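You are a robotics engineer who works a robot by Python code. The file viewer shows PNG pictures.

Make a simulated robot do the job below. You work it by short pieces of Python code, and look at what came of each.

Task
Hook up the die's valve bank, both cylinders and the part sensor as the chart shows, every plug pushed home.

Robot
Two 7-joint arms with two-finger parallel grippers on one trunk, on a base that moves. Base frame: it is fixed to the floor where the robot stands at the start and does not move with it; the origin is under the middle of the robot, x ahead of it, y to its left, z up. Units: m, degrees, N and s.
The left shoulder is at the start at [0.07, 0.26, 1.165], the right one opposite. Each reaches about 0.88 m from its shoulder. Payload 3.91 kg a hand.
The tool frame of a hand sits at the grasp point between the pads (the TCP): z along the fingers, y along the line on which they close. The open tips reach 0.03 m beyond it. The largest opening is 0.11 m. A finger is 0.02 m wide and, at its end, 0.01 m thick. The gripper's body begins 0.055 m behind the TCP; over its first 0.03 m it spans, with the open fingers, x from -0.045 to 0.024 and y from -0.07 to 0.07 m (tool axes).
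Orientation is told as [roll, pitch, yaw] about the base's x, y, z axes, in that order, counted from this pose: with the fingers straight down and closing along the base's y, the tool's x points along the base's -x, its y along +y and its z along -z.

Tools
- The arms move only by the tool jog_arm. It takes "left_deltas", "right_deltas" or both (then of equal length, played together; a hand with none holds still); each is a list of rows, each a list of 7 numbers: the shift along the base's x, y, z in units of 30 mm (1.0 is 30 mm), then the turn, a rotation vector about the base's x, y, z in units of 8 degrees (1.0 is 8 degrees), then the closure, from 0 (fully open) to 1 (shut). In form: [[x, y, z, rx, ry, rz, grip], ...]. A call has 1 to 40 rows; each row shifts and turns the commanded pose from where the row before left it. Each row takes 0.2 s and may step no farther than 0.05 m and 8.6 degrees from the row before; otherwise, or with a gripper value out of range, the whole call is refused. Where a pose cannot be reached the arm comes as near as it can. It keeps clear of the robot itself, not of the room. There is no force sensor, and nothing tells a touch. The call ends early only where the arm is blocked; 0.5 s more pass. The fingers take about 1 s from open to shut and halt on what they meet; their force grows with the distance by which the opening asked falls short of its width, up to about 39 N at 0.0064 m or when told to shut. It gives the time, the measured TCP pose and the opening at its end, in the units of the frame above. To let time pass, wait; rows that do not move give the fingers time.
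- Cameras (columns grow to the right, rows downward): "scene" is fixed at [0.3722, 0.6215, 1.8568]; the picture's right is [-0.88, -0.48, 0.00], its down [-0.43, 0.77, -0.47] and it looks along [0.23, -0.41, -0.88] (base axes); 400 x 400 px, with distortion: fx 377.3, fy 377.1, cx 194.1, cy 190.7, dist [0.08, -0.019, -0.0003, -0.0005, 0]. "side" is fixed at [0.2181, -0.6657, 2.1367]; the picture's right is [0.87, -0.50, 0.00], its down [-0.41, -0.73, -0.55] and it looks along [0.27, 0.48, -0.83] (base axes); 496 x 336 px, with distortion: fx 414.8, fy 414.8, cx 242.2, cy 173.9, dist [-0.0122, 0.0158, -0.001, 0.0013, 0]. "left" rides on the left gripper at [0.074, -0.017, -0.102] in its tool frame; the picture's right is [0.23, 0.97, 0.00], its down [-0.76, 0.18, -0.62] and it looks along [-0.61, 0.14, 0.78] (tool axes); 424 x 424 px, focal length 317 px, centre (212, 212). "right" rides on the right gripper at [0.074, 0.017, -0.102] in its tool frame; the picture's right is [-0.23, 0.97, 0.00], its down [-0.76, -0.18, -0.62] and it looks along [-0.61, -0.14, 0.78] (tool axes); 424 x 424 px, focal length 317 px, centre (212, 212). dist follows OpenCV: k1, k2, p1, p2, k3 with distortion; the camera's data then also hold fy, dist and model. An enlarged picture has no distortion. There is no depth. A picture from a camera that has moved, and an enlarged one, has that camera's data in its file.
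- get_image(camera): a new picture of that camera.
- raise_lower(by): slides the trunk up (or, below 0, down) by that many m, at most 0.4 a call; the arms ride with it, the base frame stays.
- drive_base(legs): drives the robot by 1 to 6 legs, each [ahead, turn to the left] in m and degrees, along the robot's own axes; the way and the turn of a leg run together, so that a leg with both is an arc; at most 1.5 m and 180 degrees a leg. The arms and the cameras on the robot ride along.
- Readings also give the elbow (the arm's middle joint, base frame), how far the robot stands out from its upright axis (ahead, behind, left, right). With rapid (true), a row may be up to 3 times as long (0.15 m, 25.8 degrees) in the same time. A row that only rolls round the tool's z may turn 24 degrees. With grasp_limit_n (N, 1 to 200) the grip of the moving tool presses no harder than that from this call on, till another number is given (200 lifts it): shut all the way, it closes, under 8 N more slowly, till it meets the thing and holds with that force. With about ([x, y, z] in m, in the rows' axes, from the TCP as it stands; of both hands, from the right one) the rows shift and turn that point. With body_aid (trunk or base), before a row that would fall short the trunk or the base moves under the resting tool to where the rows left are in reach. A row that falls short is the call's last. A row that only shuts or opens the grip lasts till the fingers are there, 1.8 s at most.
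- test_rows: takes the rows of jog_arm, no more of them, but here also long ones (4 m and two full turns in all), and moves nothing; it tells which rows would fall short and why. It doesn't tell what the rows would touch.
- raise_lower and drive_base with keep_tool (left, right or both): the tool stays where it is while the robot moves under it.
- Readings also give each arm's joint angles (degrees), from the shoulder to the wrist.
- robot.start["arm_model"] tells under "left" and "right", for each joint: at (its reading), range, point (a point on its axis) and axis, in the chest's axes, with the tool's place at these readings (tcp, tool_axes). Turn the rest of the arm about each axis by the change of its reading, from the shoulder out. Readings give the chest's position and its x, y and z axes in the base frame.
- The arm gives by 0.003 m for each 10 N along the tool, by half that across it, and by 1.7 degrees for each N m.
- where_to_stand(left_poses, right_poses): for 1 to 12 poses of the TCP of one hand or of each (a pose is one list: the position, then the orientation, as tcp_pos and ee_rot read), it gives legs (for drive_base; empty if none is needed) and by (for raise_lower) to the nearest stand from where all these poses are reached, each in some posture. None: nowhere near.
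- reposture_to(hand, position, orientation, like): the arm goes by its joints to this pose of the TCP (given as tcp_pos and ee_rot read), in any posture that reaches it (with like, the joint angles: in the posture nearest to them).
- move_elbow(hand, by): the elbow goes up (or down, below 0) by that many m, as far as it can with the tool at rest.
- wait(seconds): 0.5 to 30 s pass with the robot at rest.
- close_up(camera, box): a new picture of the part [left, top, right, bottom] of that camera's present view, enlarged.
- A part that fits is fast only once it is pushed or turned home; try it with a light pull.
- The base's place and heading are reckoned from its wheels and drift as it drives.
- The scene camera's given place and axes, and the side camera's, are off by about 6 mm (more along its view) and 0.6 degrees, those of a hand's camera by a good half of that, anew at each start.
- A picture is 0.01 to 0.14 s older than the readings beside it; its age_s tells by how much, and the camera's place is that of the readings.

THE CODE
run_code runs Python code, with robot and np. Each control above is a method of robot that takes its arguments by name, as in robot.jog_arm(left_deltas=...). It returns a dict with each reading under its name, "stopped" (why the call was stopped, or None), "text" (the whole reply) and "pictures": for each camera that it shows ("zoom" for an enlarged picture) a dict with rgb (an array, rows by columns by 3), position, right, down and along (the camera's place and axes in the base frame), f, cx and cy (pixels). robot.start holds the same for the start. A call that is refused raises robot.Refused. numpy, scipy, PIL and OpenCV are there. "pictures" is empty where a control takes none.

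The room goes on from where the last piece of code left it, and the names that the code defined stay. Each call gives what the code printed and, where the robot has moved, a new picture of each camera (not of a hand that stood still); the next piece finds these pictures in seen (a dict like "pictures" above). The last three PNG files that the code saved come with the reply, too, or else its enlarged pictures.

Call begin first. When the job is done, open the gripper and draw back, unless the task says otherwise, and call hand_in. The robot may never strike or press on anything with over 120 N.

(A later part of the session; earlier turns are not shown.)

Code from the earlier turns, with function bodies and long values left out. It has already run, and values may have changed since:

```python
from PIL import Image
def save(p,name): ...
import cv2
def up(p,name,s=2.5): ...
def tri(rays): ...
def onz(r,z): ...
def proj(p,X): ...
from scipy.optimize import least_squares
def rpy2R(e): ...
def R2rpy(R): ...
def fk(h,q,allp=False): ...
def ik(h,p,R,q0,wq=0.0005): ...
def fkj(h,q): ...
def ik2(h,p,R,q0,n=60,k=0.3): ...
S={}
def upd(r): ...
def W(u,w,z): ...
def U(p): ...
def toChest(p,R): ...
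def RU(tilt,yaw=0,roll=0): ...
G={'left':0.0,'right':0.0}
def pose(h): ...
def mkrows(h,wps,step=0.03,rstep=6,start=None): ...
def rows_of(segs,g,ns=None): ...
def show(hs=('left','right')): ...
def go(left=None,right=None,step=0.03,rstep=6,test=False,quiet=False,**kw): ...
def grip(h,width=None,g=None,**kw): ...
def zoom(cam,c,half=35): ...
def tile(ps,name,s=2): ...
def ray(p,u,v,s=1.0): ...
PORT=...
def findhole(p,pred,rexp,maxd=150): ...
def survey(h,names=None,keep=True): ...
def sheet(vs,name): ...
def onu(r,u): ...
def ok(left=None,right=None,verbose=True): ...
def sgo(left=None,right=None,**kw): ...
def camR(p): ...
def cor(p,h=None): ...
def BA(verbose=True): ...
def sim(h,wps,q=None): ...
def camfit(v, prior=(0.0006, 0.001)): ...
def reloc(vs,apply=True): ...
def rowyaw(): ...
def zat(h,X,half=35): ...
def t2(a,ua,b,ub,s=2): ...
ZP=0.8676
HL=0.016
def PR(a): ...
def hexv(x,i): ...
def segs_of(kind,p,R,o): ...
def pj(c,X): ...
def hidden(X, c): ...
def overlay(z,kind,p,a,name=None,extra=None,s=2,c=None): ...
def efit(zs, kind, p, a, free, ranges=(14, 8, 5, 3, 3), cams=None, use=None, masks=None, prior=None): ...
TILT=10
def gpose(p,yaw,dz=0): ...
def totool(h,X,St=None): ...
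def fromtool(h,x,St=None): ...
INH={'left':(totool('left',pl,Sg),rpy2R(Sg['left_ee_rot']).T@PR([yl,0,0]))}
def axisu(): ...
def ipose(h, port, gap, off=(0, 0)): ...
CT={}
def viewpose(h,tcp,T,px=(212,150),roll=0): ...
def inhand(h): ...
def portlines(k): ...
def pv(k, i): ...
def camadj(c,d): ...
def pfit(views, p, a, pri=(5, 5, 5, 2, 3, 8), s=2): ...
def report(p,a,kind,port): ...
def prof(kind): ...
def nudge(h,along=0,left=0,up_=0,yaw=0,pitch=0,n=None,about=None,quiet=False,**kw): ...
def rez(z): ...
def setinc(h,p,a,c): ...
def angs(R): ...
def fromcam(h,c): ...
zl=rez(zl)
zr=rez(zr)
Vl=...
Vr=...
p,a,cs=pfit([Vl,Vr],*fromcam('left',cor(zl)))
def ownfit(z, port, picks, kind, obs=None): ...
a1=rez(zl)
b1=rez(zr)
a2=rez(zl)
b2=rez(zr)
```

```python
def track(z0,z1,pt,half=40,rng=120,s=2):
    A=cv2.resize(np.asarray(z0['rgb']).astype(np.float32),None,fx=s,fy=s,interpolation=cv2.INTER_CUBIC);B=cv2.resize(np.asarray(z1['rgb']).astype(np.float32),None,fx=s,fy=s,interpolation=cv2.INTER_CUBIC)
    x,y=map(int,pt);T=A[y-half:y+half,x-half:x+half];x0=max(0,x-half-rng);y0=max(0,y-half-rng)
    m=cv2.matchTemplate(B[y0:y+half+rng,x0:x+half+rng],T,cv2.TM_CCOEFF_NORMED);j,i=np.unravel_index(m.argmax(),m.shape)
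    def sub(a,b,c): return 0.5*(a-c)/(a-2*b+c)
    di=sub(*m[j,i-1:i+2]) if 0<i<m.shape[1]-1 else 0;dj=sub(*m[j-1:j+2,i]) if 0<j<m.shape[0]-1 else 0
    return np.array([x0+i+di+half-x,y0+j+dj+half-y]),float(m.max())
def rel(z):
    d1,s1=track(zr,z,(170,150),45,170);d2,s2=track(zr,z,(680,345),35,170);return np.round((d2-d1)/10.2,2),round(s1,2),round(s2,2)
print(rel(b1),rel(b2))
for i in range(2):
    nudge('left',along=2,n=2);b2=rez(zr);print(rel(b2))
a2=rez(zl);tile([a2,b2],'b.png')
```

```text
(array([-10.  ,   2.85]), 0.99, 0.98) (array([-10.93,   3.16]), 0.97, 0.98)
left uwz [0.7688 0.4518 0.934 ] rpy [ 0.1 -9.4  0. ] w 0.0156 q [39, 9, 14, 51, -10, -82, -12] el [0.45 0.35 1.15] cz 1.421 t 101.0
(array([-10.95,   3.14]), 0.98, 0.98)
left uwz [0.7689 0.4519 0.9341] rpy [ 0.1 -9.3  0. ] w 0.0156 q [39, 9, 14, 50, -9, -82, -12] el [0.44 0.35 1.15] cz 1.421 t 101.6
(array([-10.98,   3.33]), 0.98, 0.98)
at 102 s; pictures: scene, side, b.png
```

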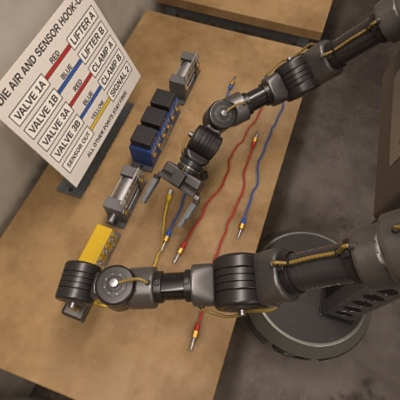

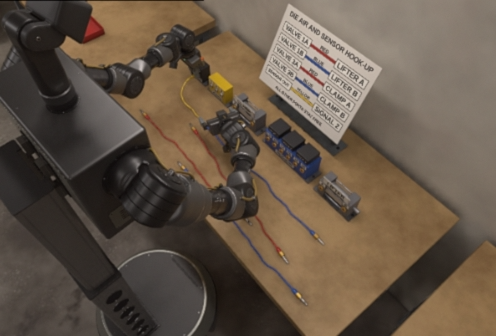

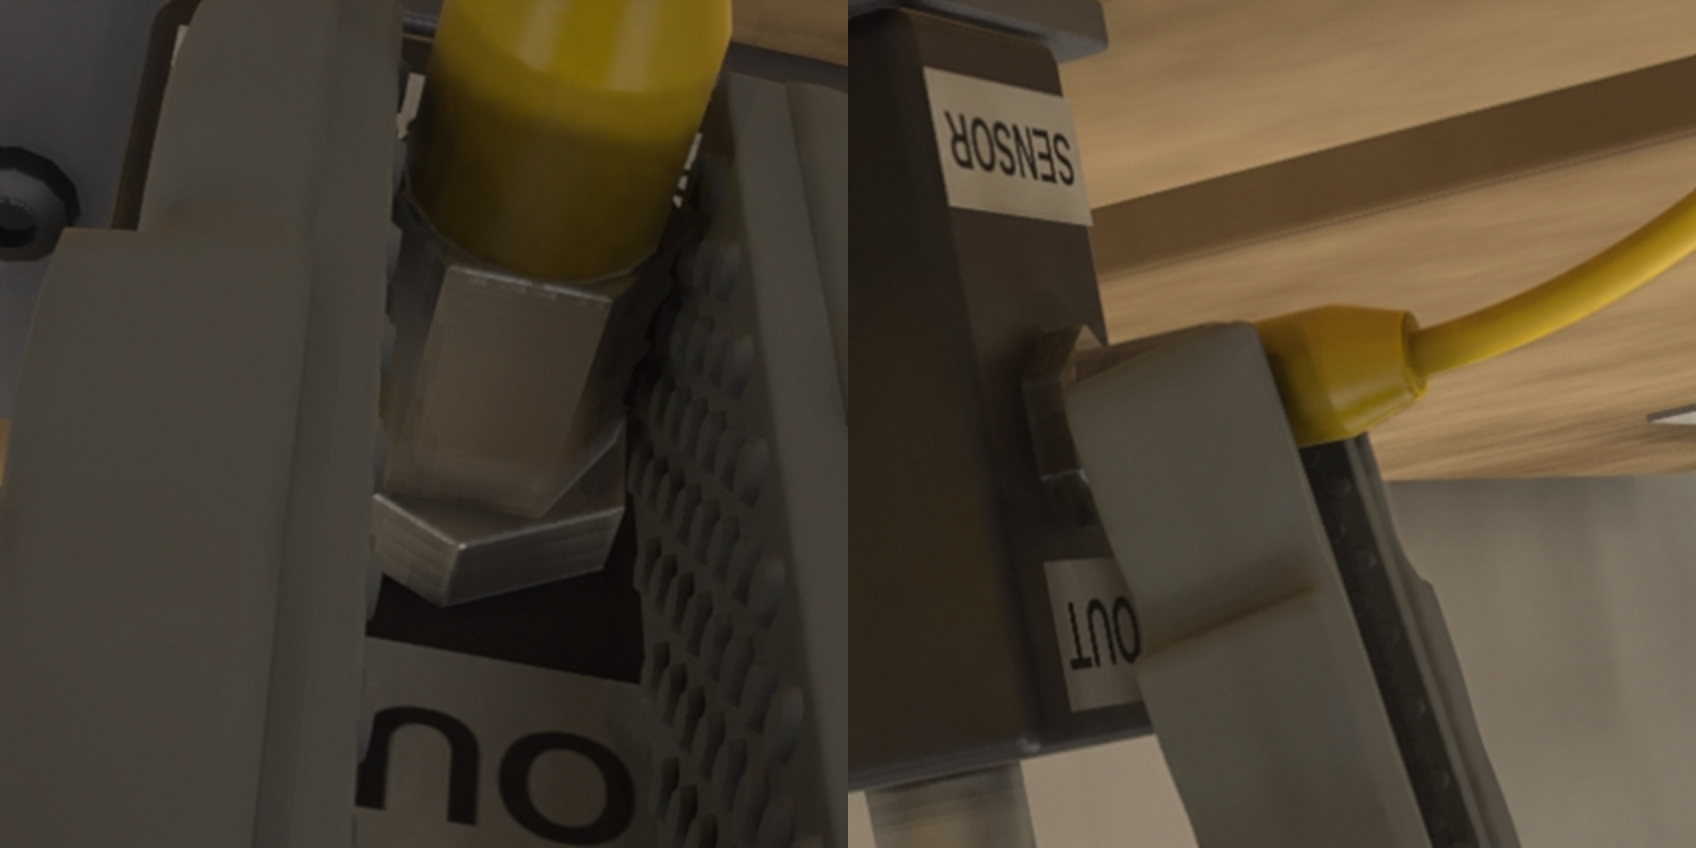

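```python
for d,pt in((-5,-0.4),(-4,0),(-2,0),(-1.5,0)):
    nudge('left',along=d,pitch=pt,n=2);b2=rez(zr);print(rel(b2),track(zr,b2,(170,150),45,170)[0])
a2=rez(zl);tile([a2,b2],'b.png')
```

```text
left uwz [0.7689 0.4518 0.9341] rpy [ 0.1 -9.2  0.2] w 0.0156 q [39, 9, 14, 51, -10, -82, -12] el [0.45 0.35 1.15] cz 1.4207 t 102.4
(array([-10.92,   3.31]), 0.98, 0.98) [-12.1689 -10.4034]
left uwz [0.7687 0.4518 0.934 ] rpy [ 0.3 -9.6  0. ] w 0.0156 q [38, 9, 14, 53, -10, -82, -12] el [0.44 0.35 1.14] cz 1.4204 t 103.1
(array([-10.89,   2.98]), 0.98, 0.98) [-2.226  -5.2519]
left uwz [0.7686 0.4517 0.9339] rpy [ 0.3 -9.9 -0.1] w 0.0156 q [38, 9, 14, 53, -10, -82, -12] el [0.44 0.35 1.15] cz 1.4196 t 103.8
(array([-10.81,   2.93]), 0.99, 0.98) [ 2.2766 -1.2788]
left uwz [0.7685 0.4517 0.9338] rpy [  0.4 -10.   -0.1] w 0.0156 q [37, 9, 14, 54, -10, -82, -12] el [0.44 0.35 1.14] cz 1.4195 t 104.2
(array([-10.77,   2.78]), 0.97, 0.98) [5.4946 1.5099]
at 104 s; pictures: scene, right, side, b.png
```

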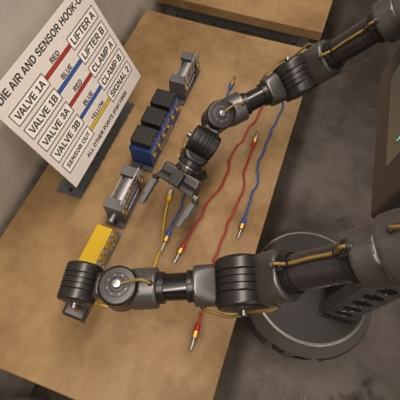

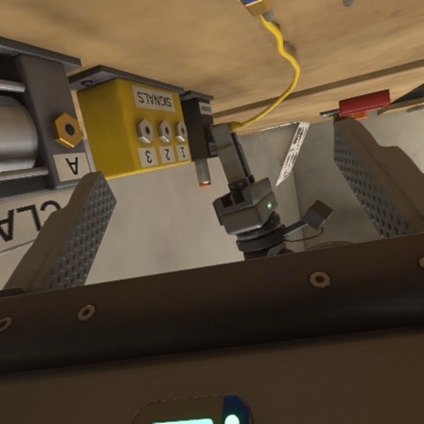

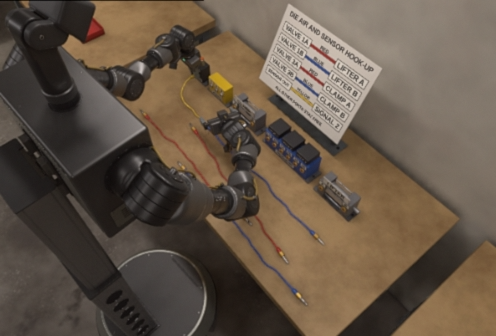

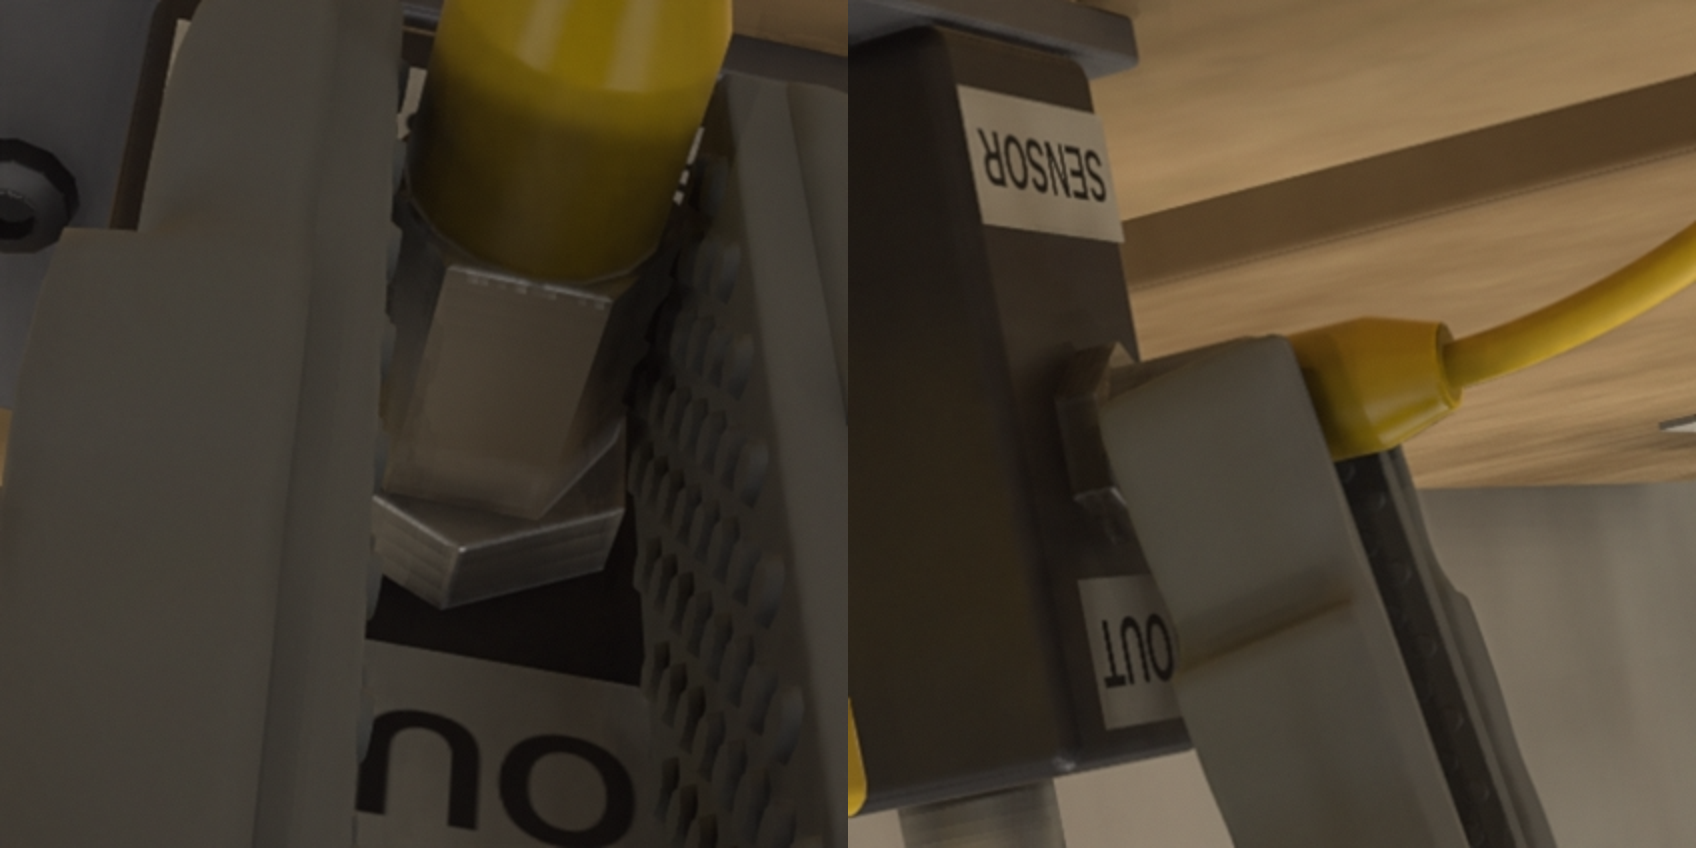

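```python
nudge('left',along=5,n=2);nudge('left',along=-2.5,n=2)
grip('left',0.028)
p,R=pose('left');go([(p+W(-0.008,0,0.02),R),(p+W(-0.03,0,0.04),R)],step=0.012)
b2=rez(zr);a2=zat('left',PORT['SE']-0.01*axisu(),45);tile([a2,b2],'b.png');print(rel(b2))
zs=robot.close_up(camera='scene',box=[60,170,240,350])['pictures']['zoom'];up(zs,'a.png',2)
```

```text
left uwz [0.7687 0.4518 0.934 ] rpy [ 0.2 -9.6  0.2] w 0.0156 q [38, 9, 14, 52, -10, -82, -12] el [0.44 0.35 1.15] cz 1.4203 t 104.9
left uwz [0.7687 0.4518 0.934 ] rpy [ 0.2 -9.7  0. ] w 0.0156 q [38, 9, 14, 53, -10, -82, -12] el [0.44 0.35 1.14] cz 1.4207 t 105.6
left width 0.028
left uwz [0.7386 0.4506 0.9743] rpy [ 0.3 -9.9  0.1] w 0.028 q [33, 7, 19, 70, -12, -94, -13] el [0.42 0.34 1.12] cz 1.4207 t 107.8
(array([-10.83,   3.07]), 0.99, 0.96)
at 108 s; pictures: scene, left, side, b.png, a.png
```

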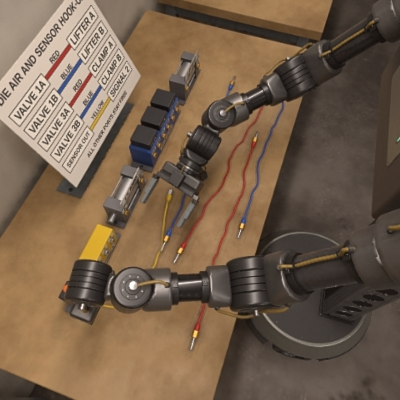

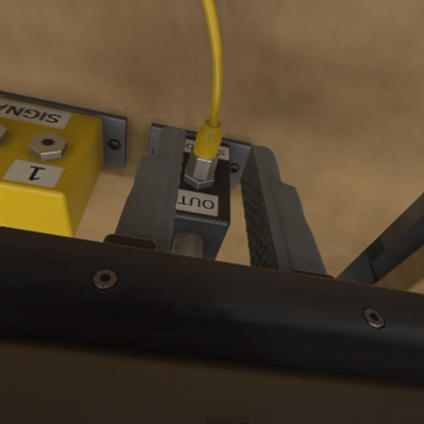

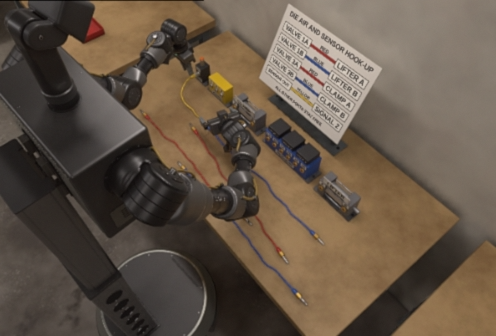

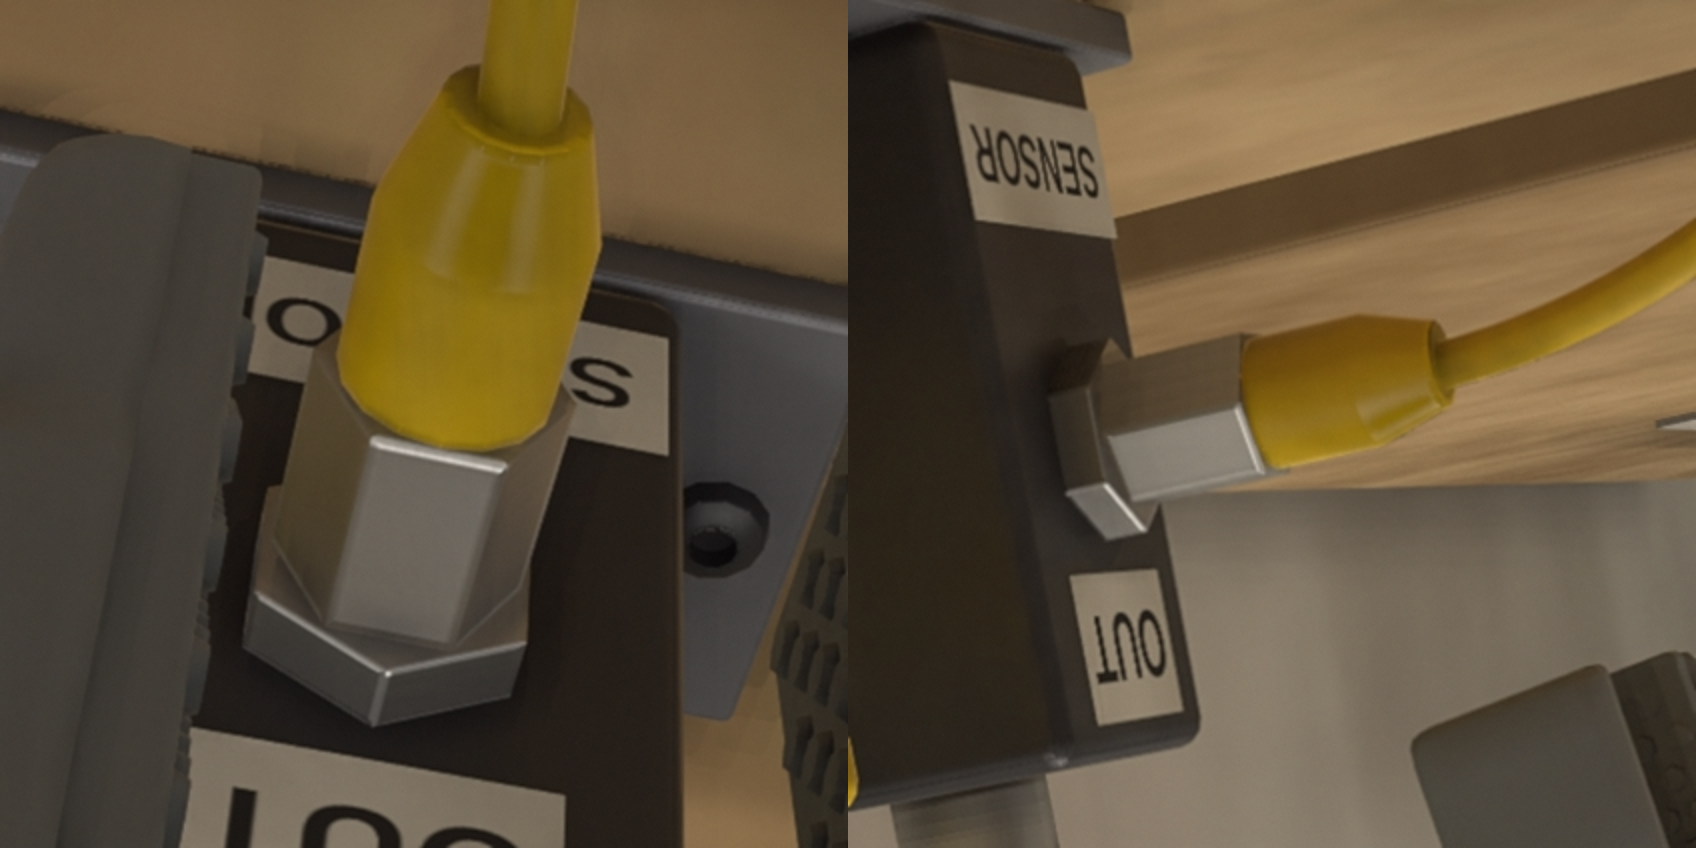

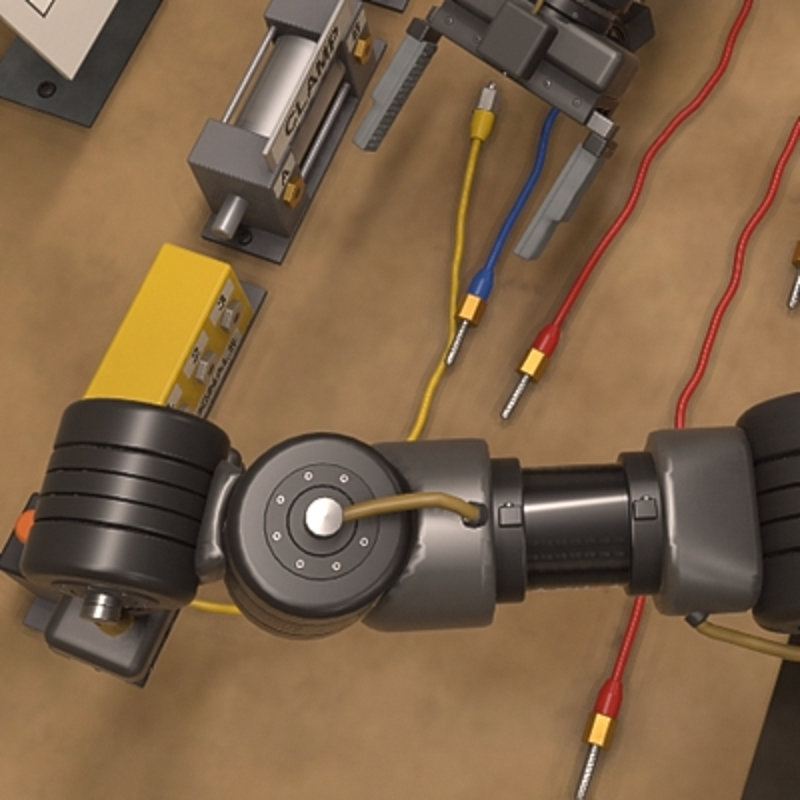

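```python
print(U(onz(ray(zs,487,98,2),ZP)),U(onz(ray(zs,478,140,2),ZP)))
sgo([(W(0.68,0.42,0.98),RU(25,0))],[(W(0.60,-0.1,1.0),RU(60,65))])
r=upd(robot.drive_base(legs=[[0,-15]],keep_tool='left'));show();print(S['robot x, y, heading'])
YRp=U(onz(ray(zs,487,98,2),ZP))
wp=[(W(0.69,0.3,0.96),RU(20,-45)),(W(0.69,0.2,0.94),RU(12,-75)),(W(YRp[0],YRp[1]+0.015,0.935),RU(10,-80))]
print(ok(wp+[(W(YRp[0],YRp[1]+0.015,0.893),RU(10,-80))]));sim('left',wp)
```

```text
[0.7113 0.0815 0.8676] [0.7054 0.1125 0.8676]
left uwz [0.6804 0.4214 0.9816] rpy [ -0.3 -25.    0.1] w 0.028 q [20, -6, 32, 96, -16, -90, -20] el [0.35 0.26 1.07] cz 1.4207 t 111.1
right uwz [ 0.6014 -0.0995  0.9988] rpy [  1.2 -60.1  63.9] w 0.1101 q [11, 41, -38, 112, -34, -15, 39] el [ 0.34 -0.48  1.13] cz 1.4207 t 111.1
left uwz [0.6782 0.4211 0.9813] rpy [ -0.3 -25.3   0. ] w 0.028 q [20, -7, 59, 107, -16, -95, -34] el [0.4  0.2  1.07] cz 1.4207 t 114.1
right uwz [ 0.5607 -0.21    0.9989] rpy [  1.1 -60.   49.2] w 0.1101 q [11, 41, -38, 112, -34, -15, 39] el [ 0.21 -0.51  1.13] cz 1.4207 t 114.1
[0.1489, 0.0236, -0.6]
True
    [  17.   -9.   39.  102.    7. -104.  -79.] 0.0
    [  14.   -5.   13.   95.   15. -106.  -91.] 0.0
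    [  19.   -7.   -2.   86.   18. -102.  -84.] 0.0
at 114 s; pictures: scene, right, left, side
```

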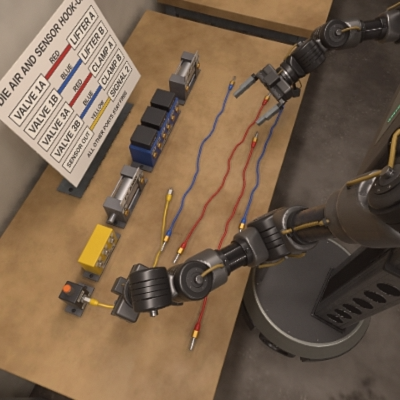

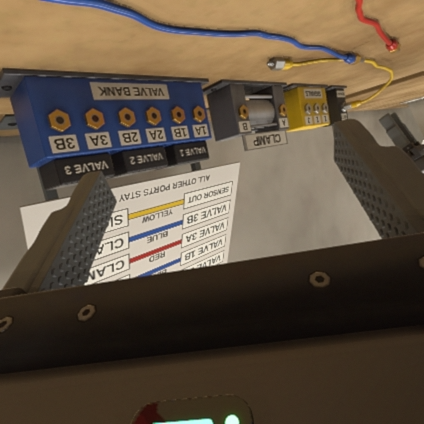

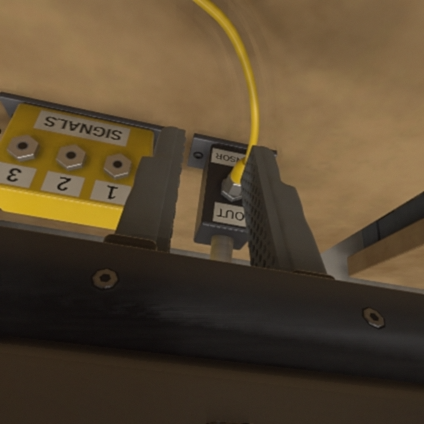

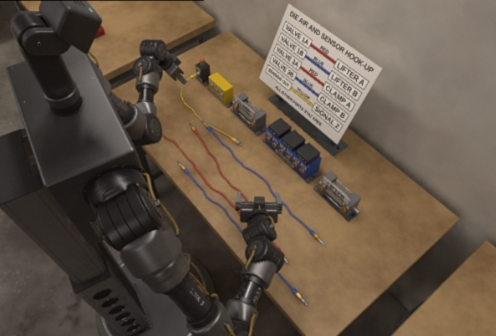

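```python
vs=[survey('left',keep=False),survey('right',keep=False)];print([list(v['obs']) for v in vs]);reloc(vs);print(rowyaw())
G['left']=1-0.030/0.11
wp[-1]=(W(0.703,0.10,0.935),RU(10,-82))
if sgo(wp):
    z1=zat('left',W(0.708,0.092,ZP),60);up(z1,'a.png',2)
```

```text
[['S3', 'S2', 'S1'], ['3B', '3A', '2B', '2A', '1B', '1A']]
reloc mm [-0.4821  1.2904] deg 0.024374705783549267 cost 2.429561300554266
0.37274810552967547
left uwz [0.7038 0.1004 0.9347] rpy [  0.1 -10.  -81.8] w 0.0304 q [18, -9, 6, 88, -1, -102, -74] el [0.39 0.17 1.07] cz 1.421 t 119.7
at 120 s; pictures: scene, left, side, a.png
```

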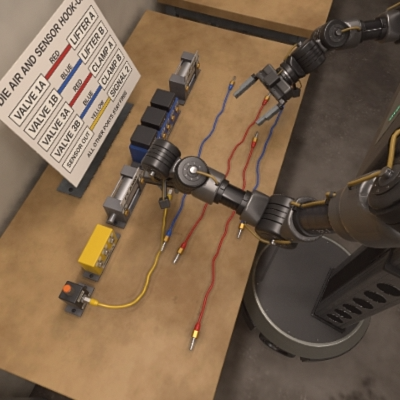

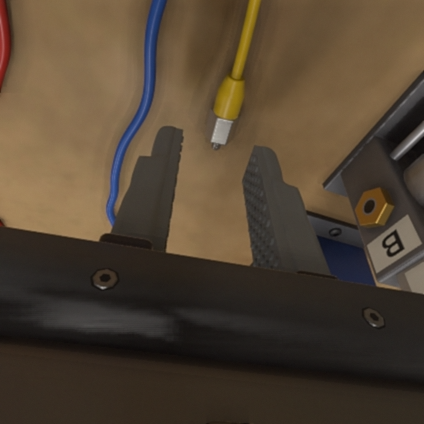

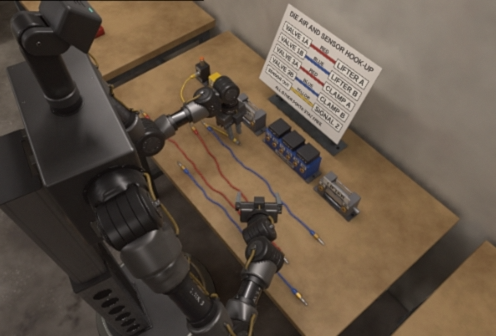

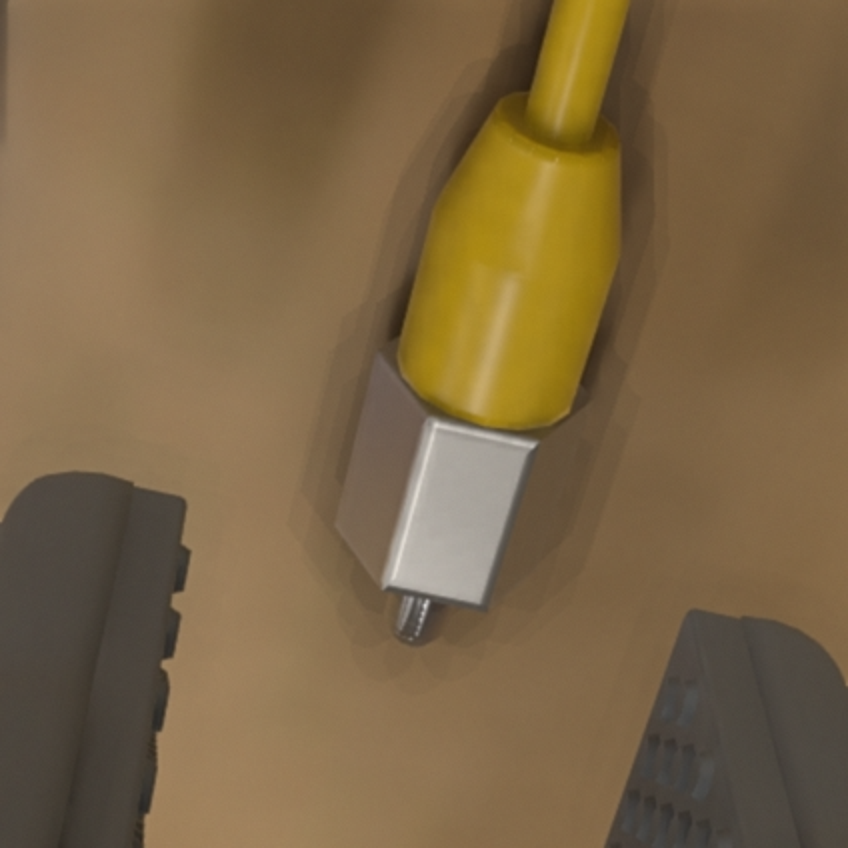

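```python
def tablefit(z,pts,p0=None,yaw0=None,kind='A'):
    # pts: (model point,(u,v)); plug flat on the bench
    c=cor(z)
    if p0 is None:
        Q=np.array([onz(ray(c,*q,2),ZP+X[2]) for X,q in pts]);xs=np.array([X[0] for X,q in pts]);d=U(np.polyfit(xs,Q,1)[0]);yaw0=np.degrees(np.arctan2(d[1],d[0]));p0=Q.mean(0)
    def f(x): return np.concatenate([pj(c,W(x[0]/1000,x[1]/1000,ZP)+PR([x[2],0,0])@np.array(X))[0]*2-q for X,q in pts])
    s=least_squares(f,[*U(p0)[:2]*1000,yaw0]);print('plug',np.round(s.x,1),'res',np.round(s.fun,1));return W(s.x[0]/1000,s.x[1]/1000,ZP),s.x[2]
def top4(rl,rr,fl,fr): return [(hexv(-HL,2),rl),(hexv(-HL,1),rr),(hexv(0,2),fl),(hexv(0,1),fr)]
pl,yl=tablefit(z1,top4((428,416),(539,439),(383,589),(488,608))+[((-0.0358,0,0),(563,122))])
t,R=gpose(pl,yl);print(U(t),[U(t+R@np.array([x,y,z])).round(3) for x in(-0.045,0.024) for y in(0.07,) for z in(-0.055,)])
zz=zat('right',W(0.76,0.1,0.97),70);up(zz,'a.png',2)
im=overlay(zz,'Y',pl,[yl,0,0],extra=[(fromtool('left',[x,0.07,-0.055]),fromtool('left',[x,0.07,-0.085])) for x in(-0.045,0.024)]+[(fromtool('left',[-0.045,0.07,-0.055]),fromtool('left',[0.024,0.07,-0.055]))],name='a.png')
```

```text
plug [713.   82.  -81.8] res [ 4.2 -2.4  0.9 -1.2  1.  -1.  -3.1  1.4 -3.   2.7]
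[0.7104 0.1003 0.893 ] [array([0.785, 0.076, 0.955]), array([0.775, 0.143, 0.943])]
at 120 s; pictures: a.png
```

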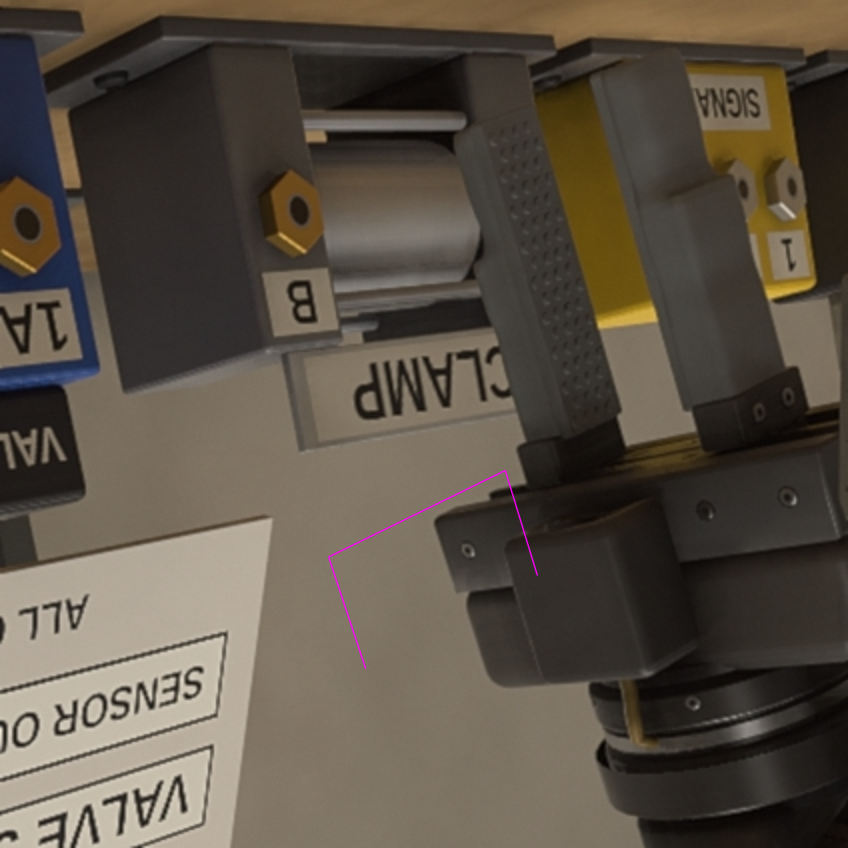

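```python
def pick(h,pl,yl,kind):
    if not ok(**{h:[gpose(pl,yl,0.02),gpose(pl,yl,0)]}):return
    go(**{h:[gpose(pl,yl,0.02)]},quiet=True);go(**{h:[gpose(pl,yl,0.0)]},step=0.008)
    z=zoom(h,(216,170),60) if h=='left' else zoom(h,(208,170),60)
    overlay(z,kind,pl,[yl,0,0],'a.png');return z
z1=pick('left',pl,yl,'Y')
```

```text
left uwz [0.7107 0.101  0.8921] rpy [  0.1 -10.  -81.8] w 0.0304 q [18, -8, 7, 80, -2, -94, -74] el [0.39 0.17 1.07] cz 1.421 t 121.6
at 122 s; pictures: scene, left, side, a.png
```

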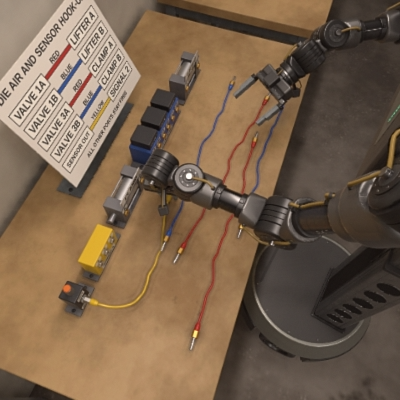

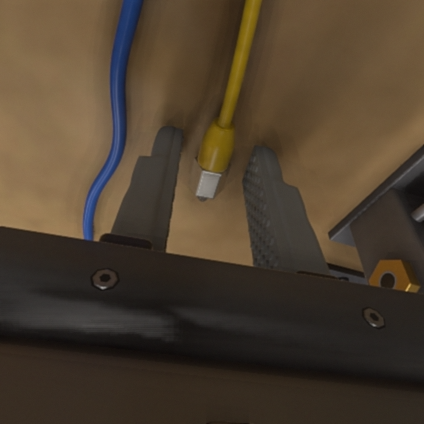

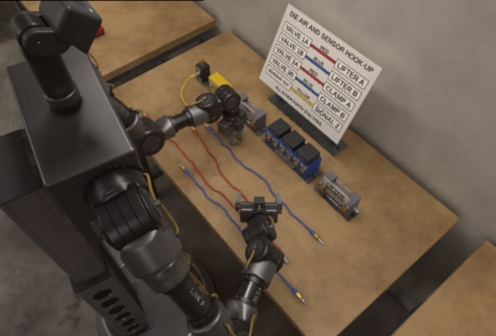

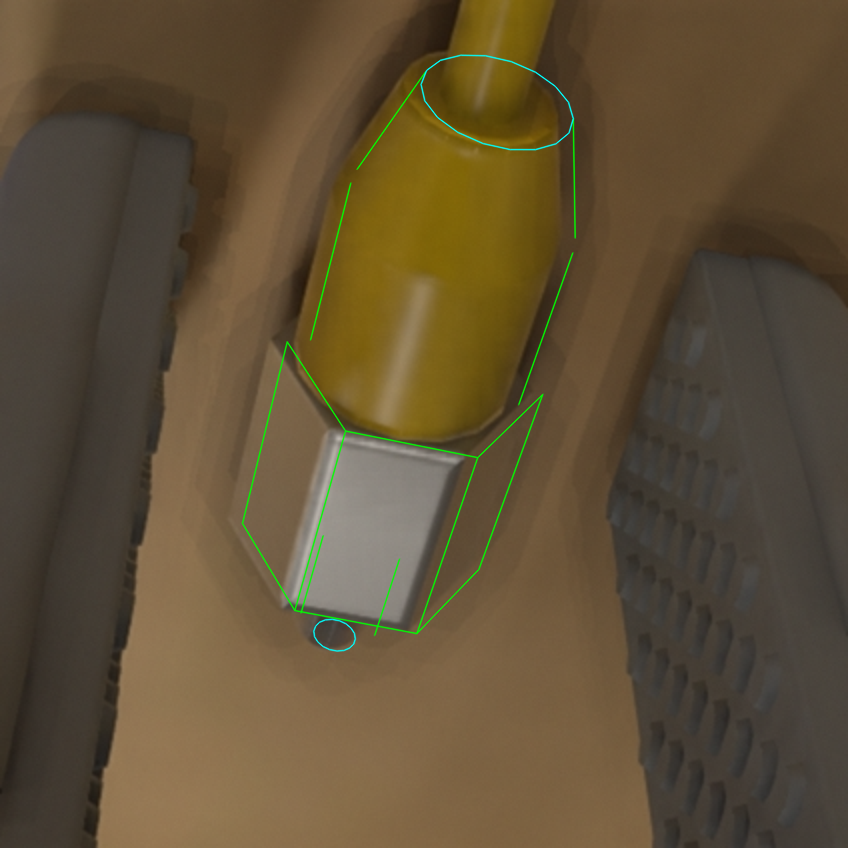

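```python
CT['left']=(np.array([0.074,-0.0168,-0.1018]),CT['left'][1]);CT['right']=(np.array([0.074,0.017,-0.102]),CT['right'][1])
NOM=(np.array([-0.0150,0.0,0.0272]),RU(TILT,0).T@PR([0,0,0]))
grip('left',g=1.0);INH['left']=NOM
p,R=pose('left')
wp=[(p+W(-0.003,0.003,0.045),R),(W(0.70,0.2,0.945),RU(10,-65)),(W(0.71,0.29,0.94),RU(10,-25)),ipose('left','S2',0.05)]
if sgo(wp,step=0.02):
    sgo([ipose('left','S2',0.022)],step=0.012)
    for t in[(0.68,0.05,0.96),(0.68,0.0,0.96),(0.67,-0.05,0.96)]:
        vp=viewpose('right',W(*t),PORT['S2'],(212,130))
        if sgo(None,[vp]):break
    zl=zoom('left',(205,185),50);zr=zat('right',PORT['S2']-0.02*axisu(),35);up(zl,'a.png',2);up(zr,'b.png',2)
```

```text
left width 0.0154
left uwz [0.7172 0.3285 0.9339] rpy [ -0.4 -10.2   0.3] w 0.0154 q [14, 6, 14, 92, 28, -97, -32] el [0.39 0.27 1.06] cz 1.4207 t 126.6
left uwz [0.7442 0.3279 0.9336] rpy [ -0.1 -10.    0.3] w 0.0154 q [18, 6, 14, 86, 28, -95, -32] el [0.42 0.27 1.07] cz 1.4207 t 127.6
right uwz [0.6791 0.0503 0.962 ] rpy [  0.2 -61.8  73.5] w 0.1101 q [38, 2, -56, 62, -43, -4, 22] el [ 0.42 -0.3   1.13] cz 1.4201 t 130.2
at 130 s; pictures: scene, right, left, side, a.png, b.png
```

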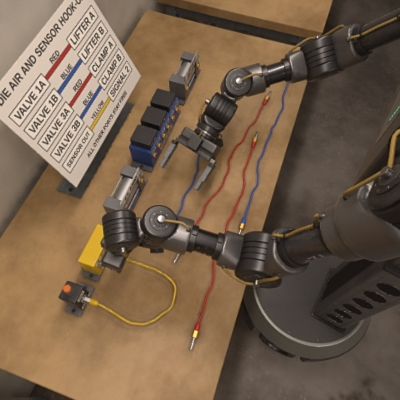

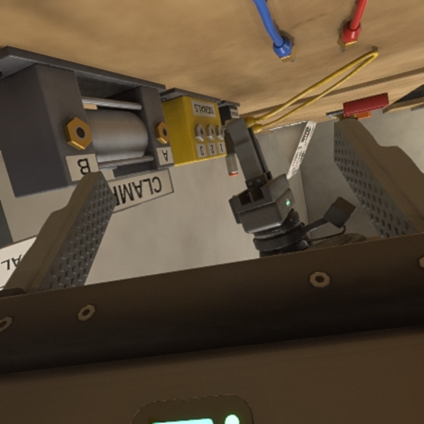

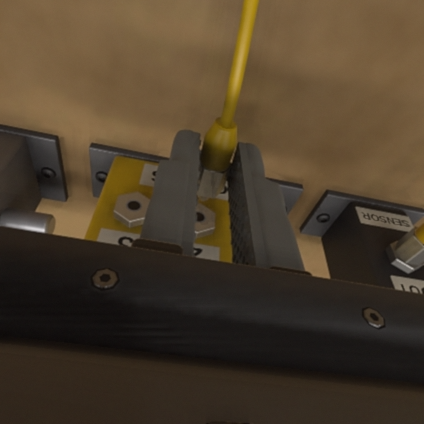

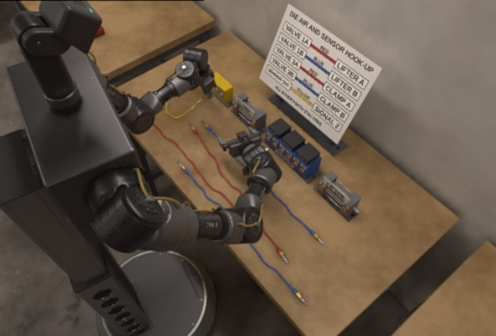

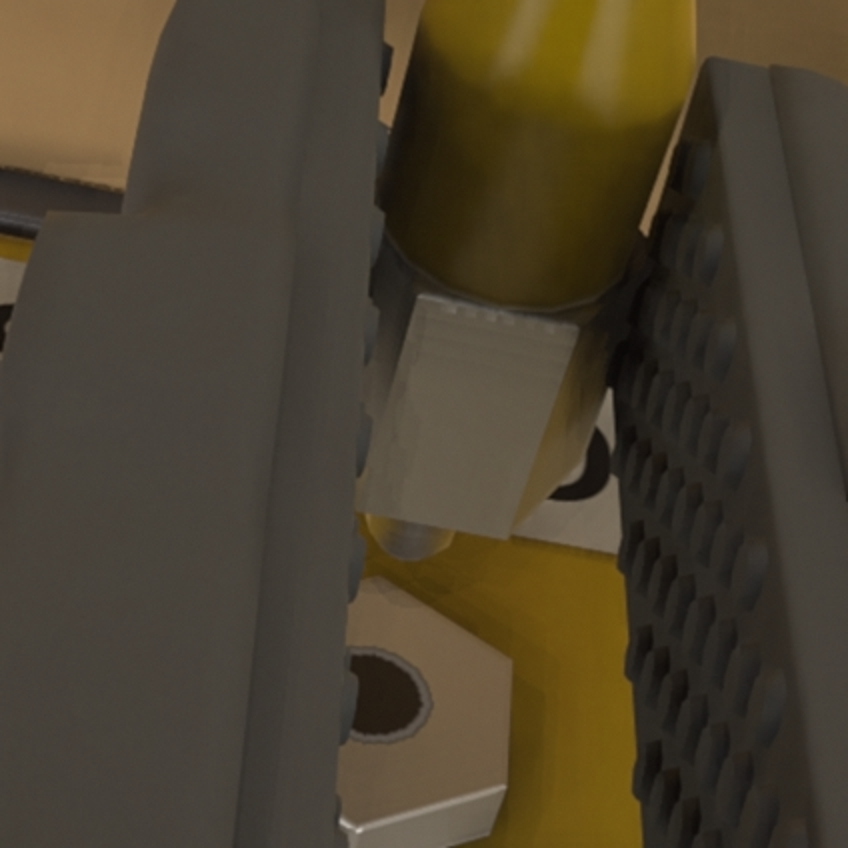

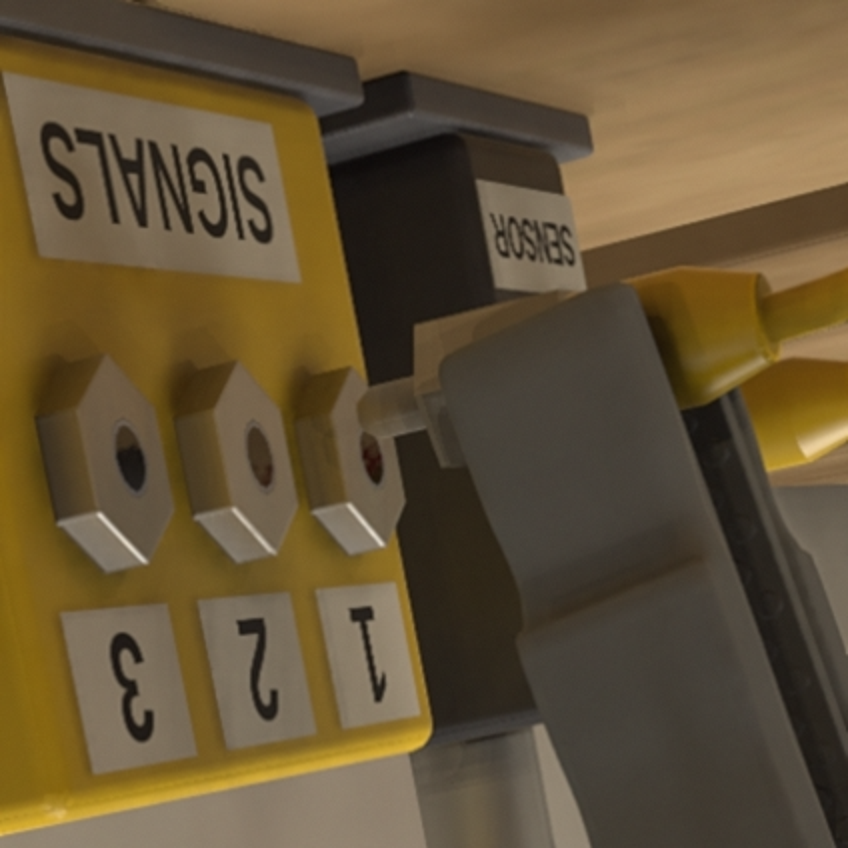

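```python
ol=survey('left',['S3'],keep=False)['obs'];orr=survey('right',['CB','CA'],keep=False)['obs'];print(list(ol),list(orr))
Vl={'z':zl,'obs':ol,'plug':top4((418,294),(579,323),(357,510),(508,540)),'port':[(pv('S2',2),(513,660)),(pv('S2',1),(505,786)),(pv('S2',0),(356,829)),(pv('S2',3),(378,576)),(pv('S2','c'),(372,695))]}
Vr={'z':zr,'obs':orr,'plug':[((0.009,0,0),(359,414)),((-0.0358,0,0),(765,318)),(hexv(0,4),(415,325))],'port':[(pv('S2','c'),(261,456)),(pv('S2',3),(236,360)),(pv('S2',0),(276,554)),(pv('S2',5),(232,507)),(pv('S3','c'),(131,456)),(pv('S1','c'),(372,456))]}
p,a,cs=pfit([Vl,Vr],*inhand('left'));report(p,a,'Y','S2');setinc('left',p,a,cs[0])
Image.fromarray(np.hstack([overlay(z,'Y',p,a,extra=portlines('S2'),c=c) for z,c in zip((zl,zr),cs)])).save('c.png')
```

```text
['S3'] ['CB', 'CA']
plug [763.86 328.73 907.46   0.38   0.06   0.25] sd [0.17 0.25 0.17 0.52 0.39 1.49]
cam [-1.17  0.22 -0.52  0.    0.05  0.    0.15  1.69  0.07  0.04 -0.   -0.12]
res [-0.3 -0.1  1.   0.4  0.6  0.3  0.9 -0.4 -1.2  0.1  0.6  0.2 -1.   1.3  1.3 -0.3 -1.  -1.3 -0.5 -0.4 -1.3  0.3  0.9 -0.5 -0.2  0.2  1.   0.  -0.7  0.9 -1.2
 -0.2  1.1  0.3  0.  -0.6 -0.5  0.5  0.5 -0.1 -0.  -0.6]
face along -21.62 left -0.21 up -1.71
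tip along -12.62 left -0.21 up -1.70
yaw err 0.00 pitch 0.06 roll 0.2
at 130 s; pictures: c.png
```

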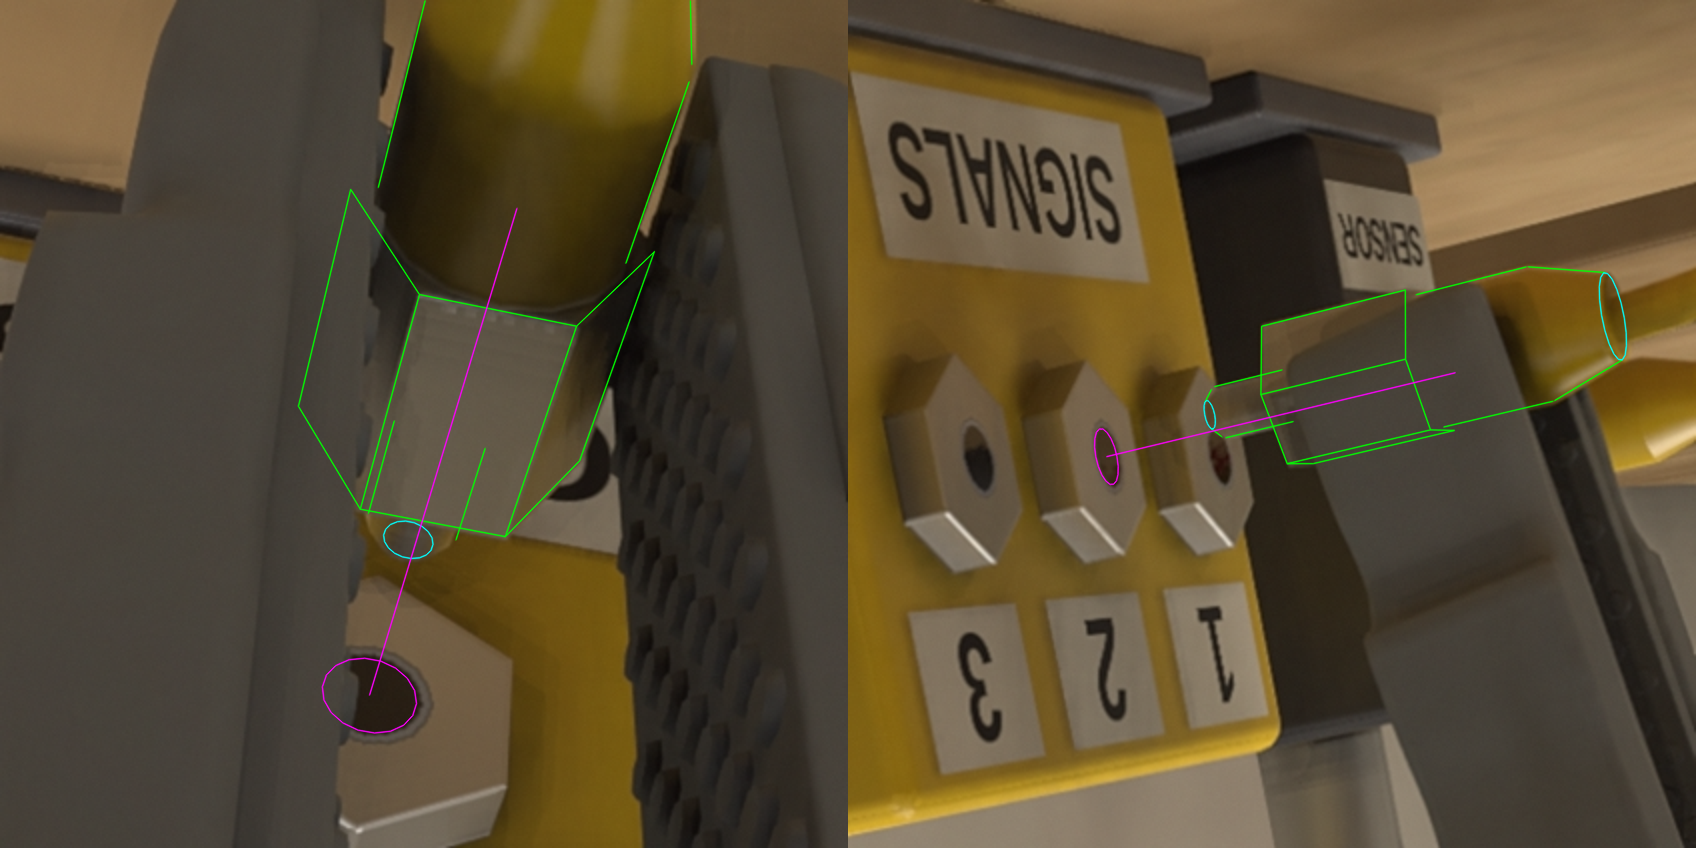

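```python
nudge('left',along=10.5,left=0.2,up_=1.75)
zl=rez(zl);zr=rez(zr);up(zl,'a.png',2);up(zr,'b.png',2)
```

```text
left uwz [0.7539 0.328  0.935 ] rpy [ -0.1 -10.    0.3] w 0.0154 q [20, 6, 14, 83, 27, -95, -32] el [0.43 0.27 1.08] cz 1.4196 t 131.2
at 131 s; pictures: scene, left, side, a.png, b.png
```

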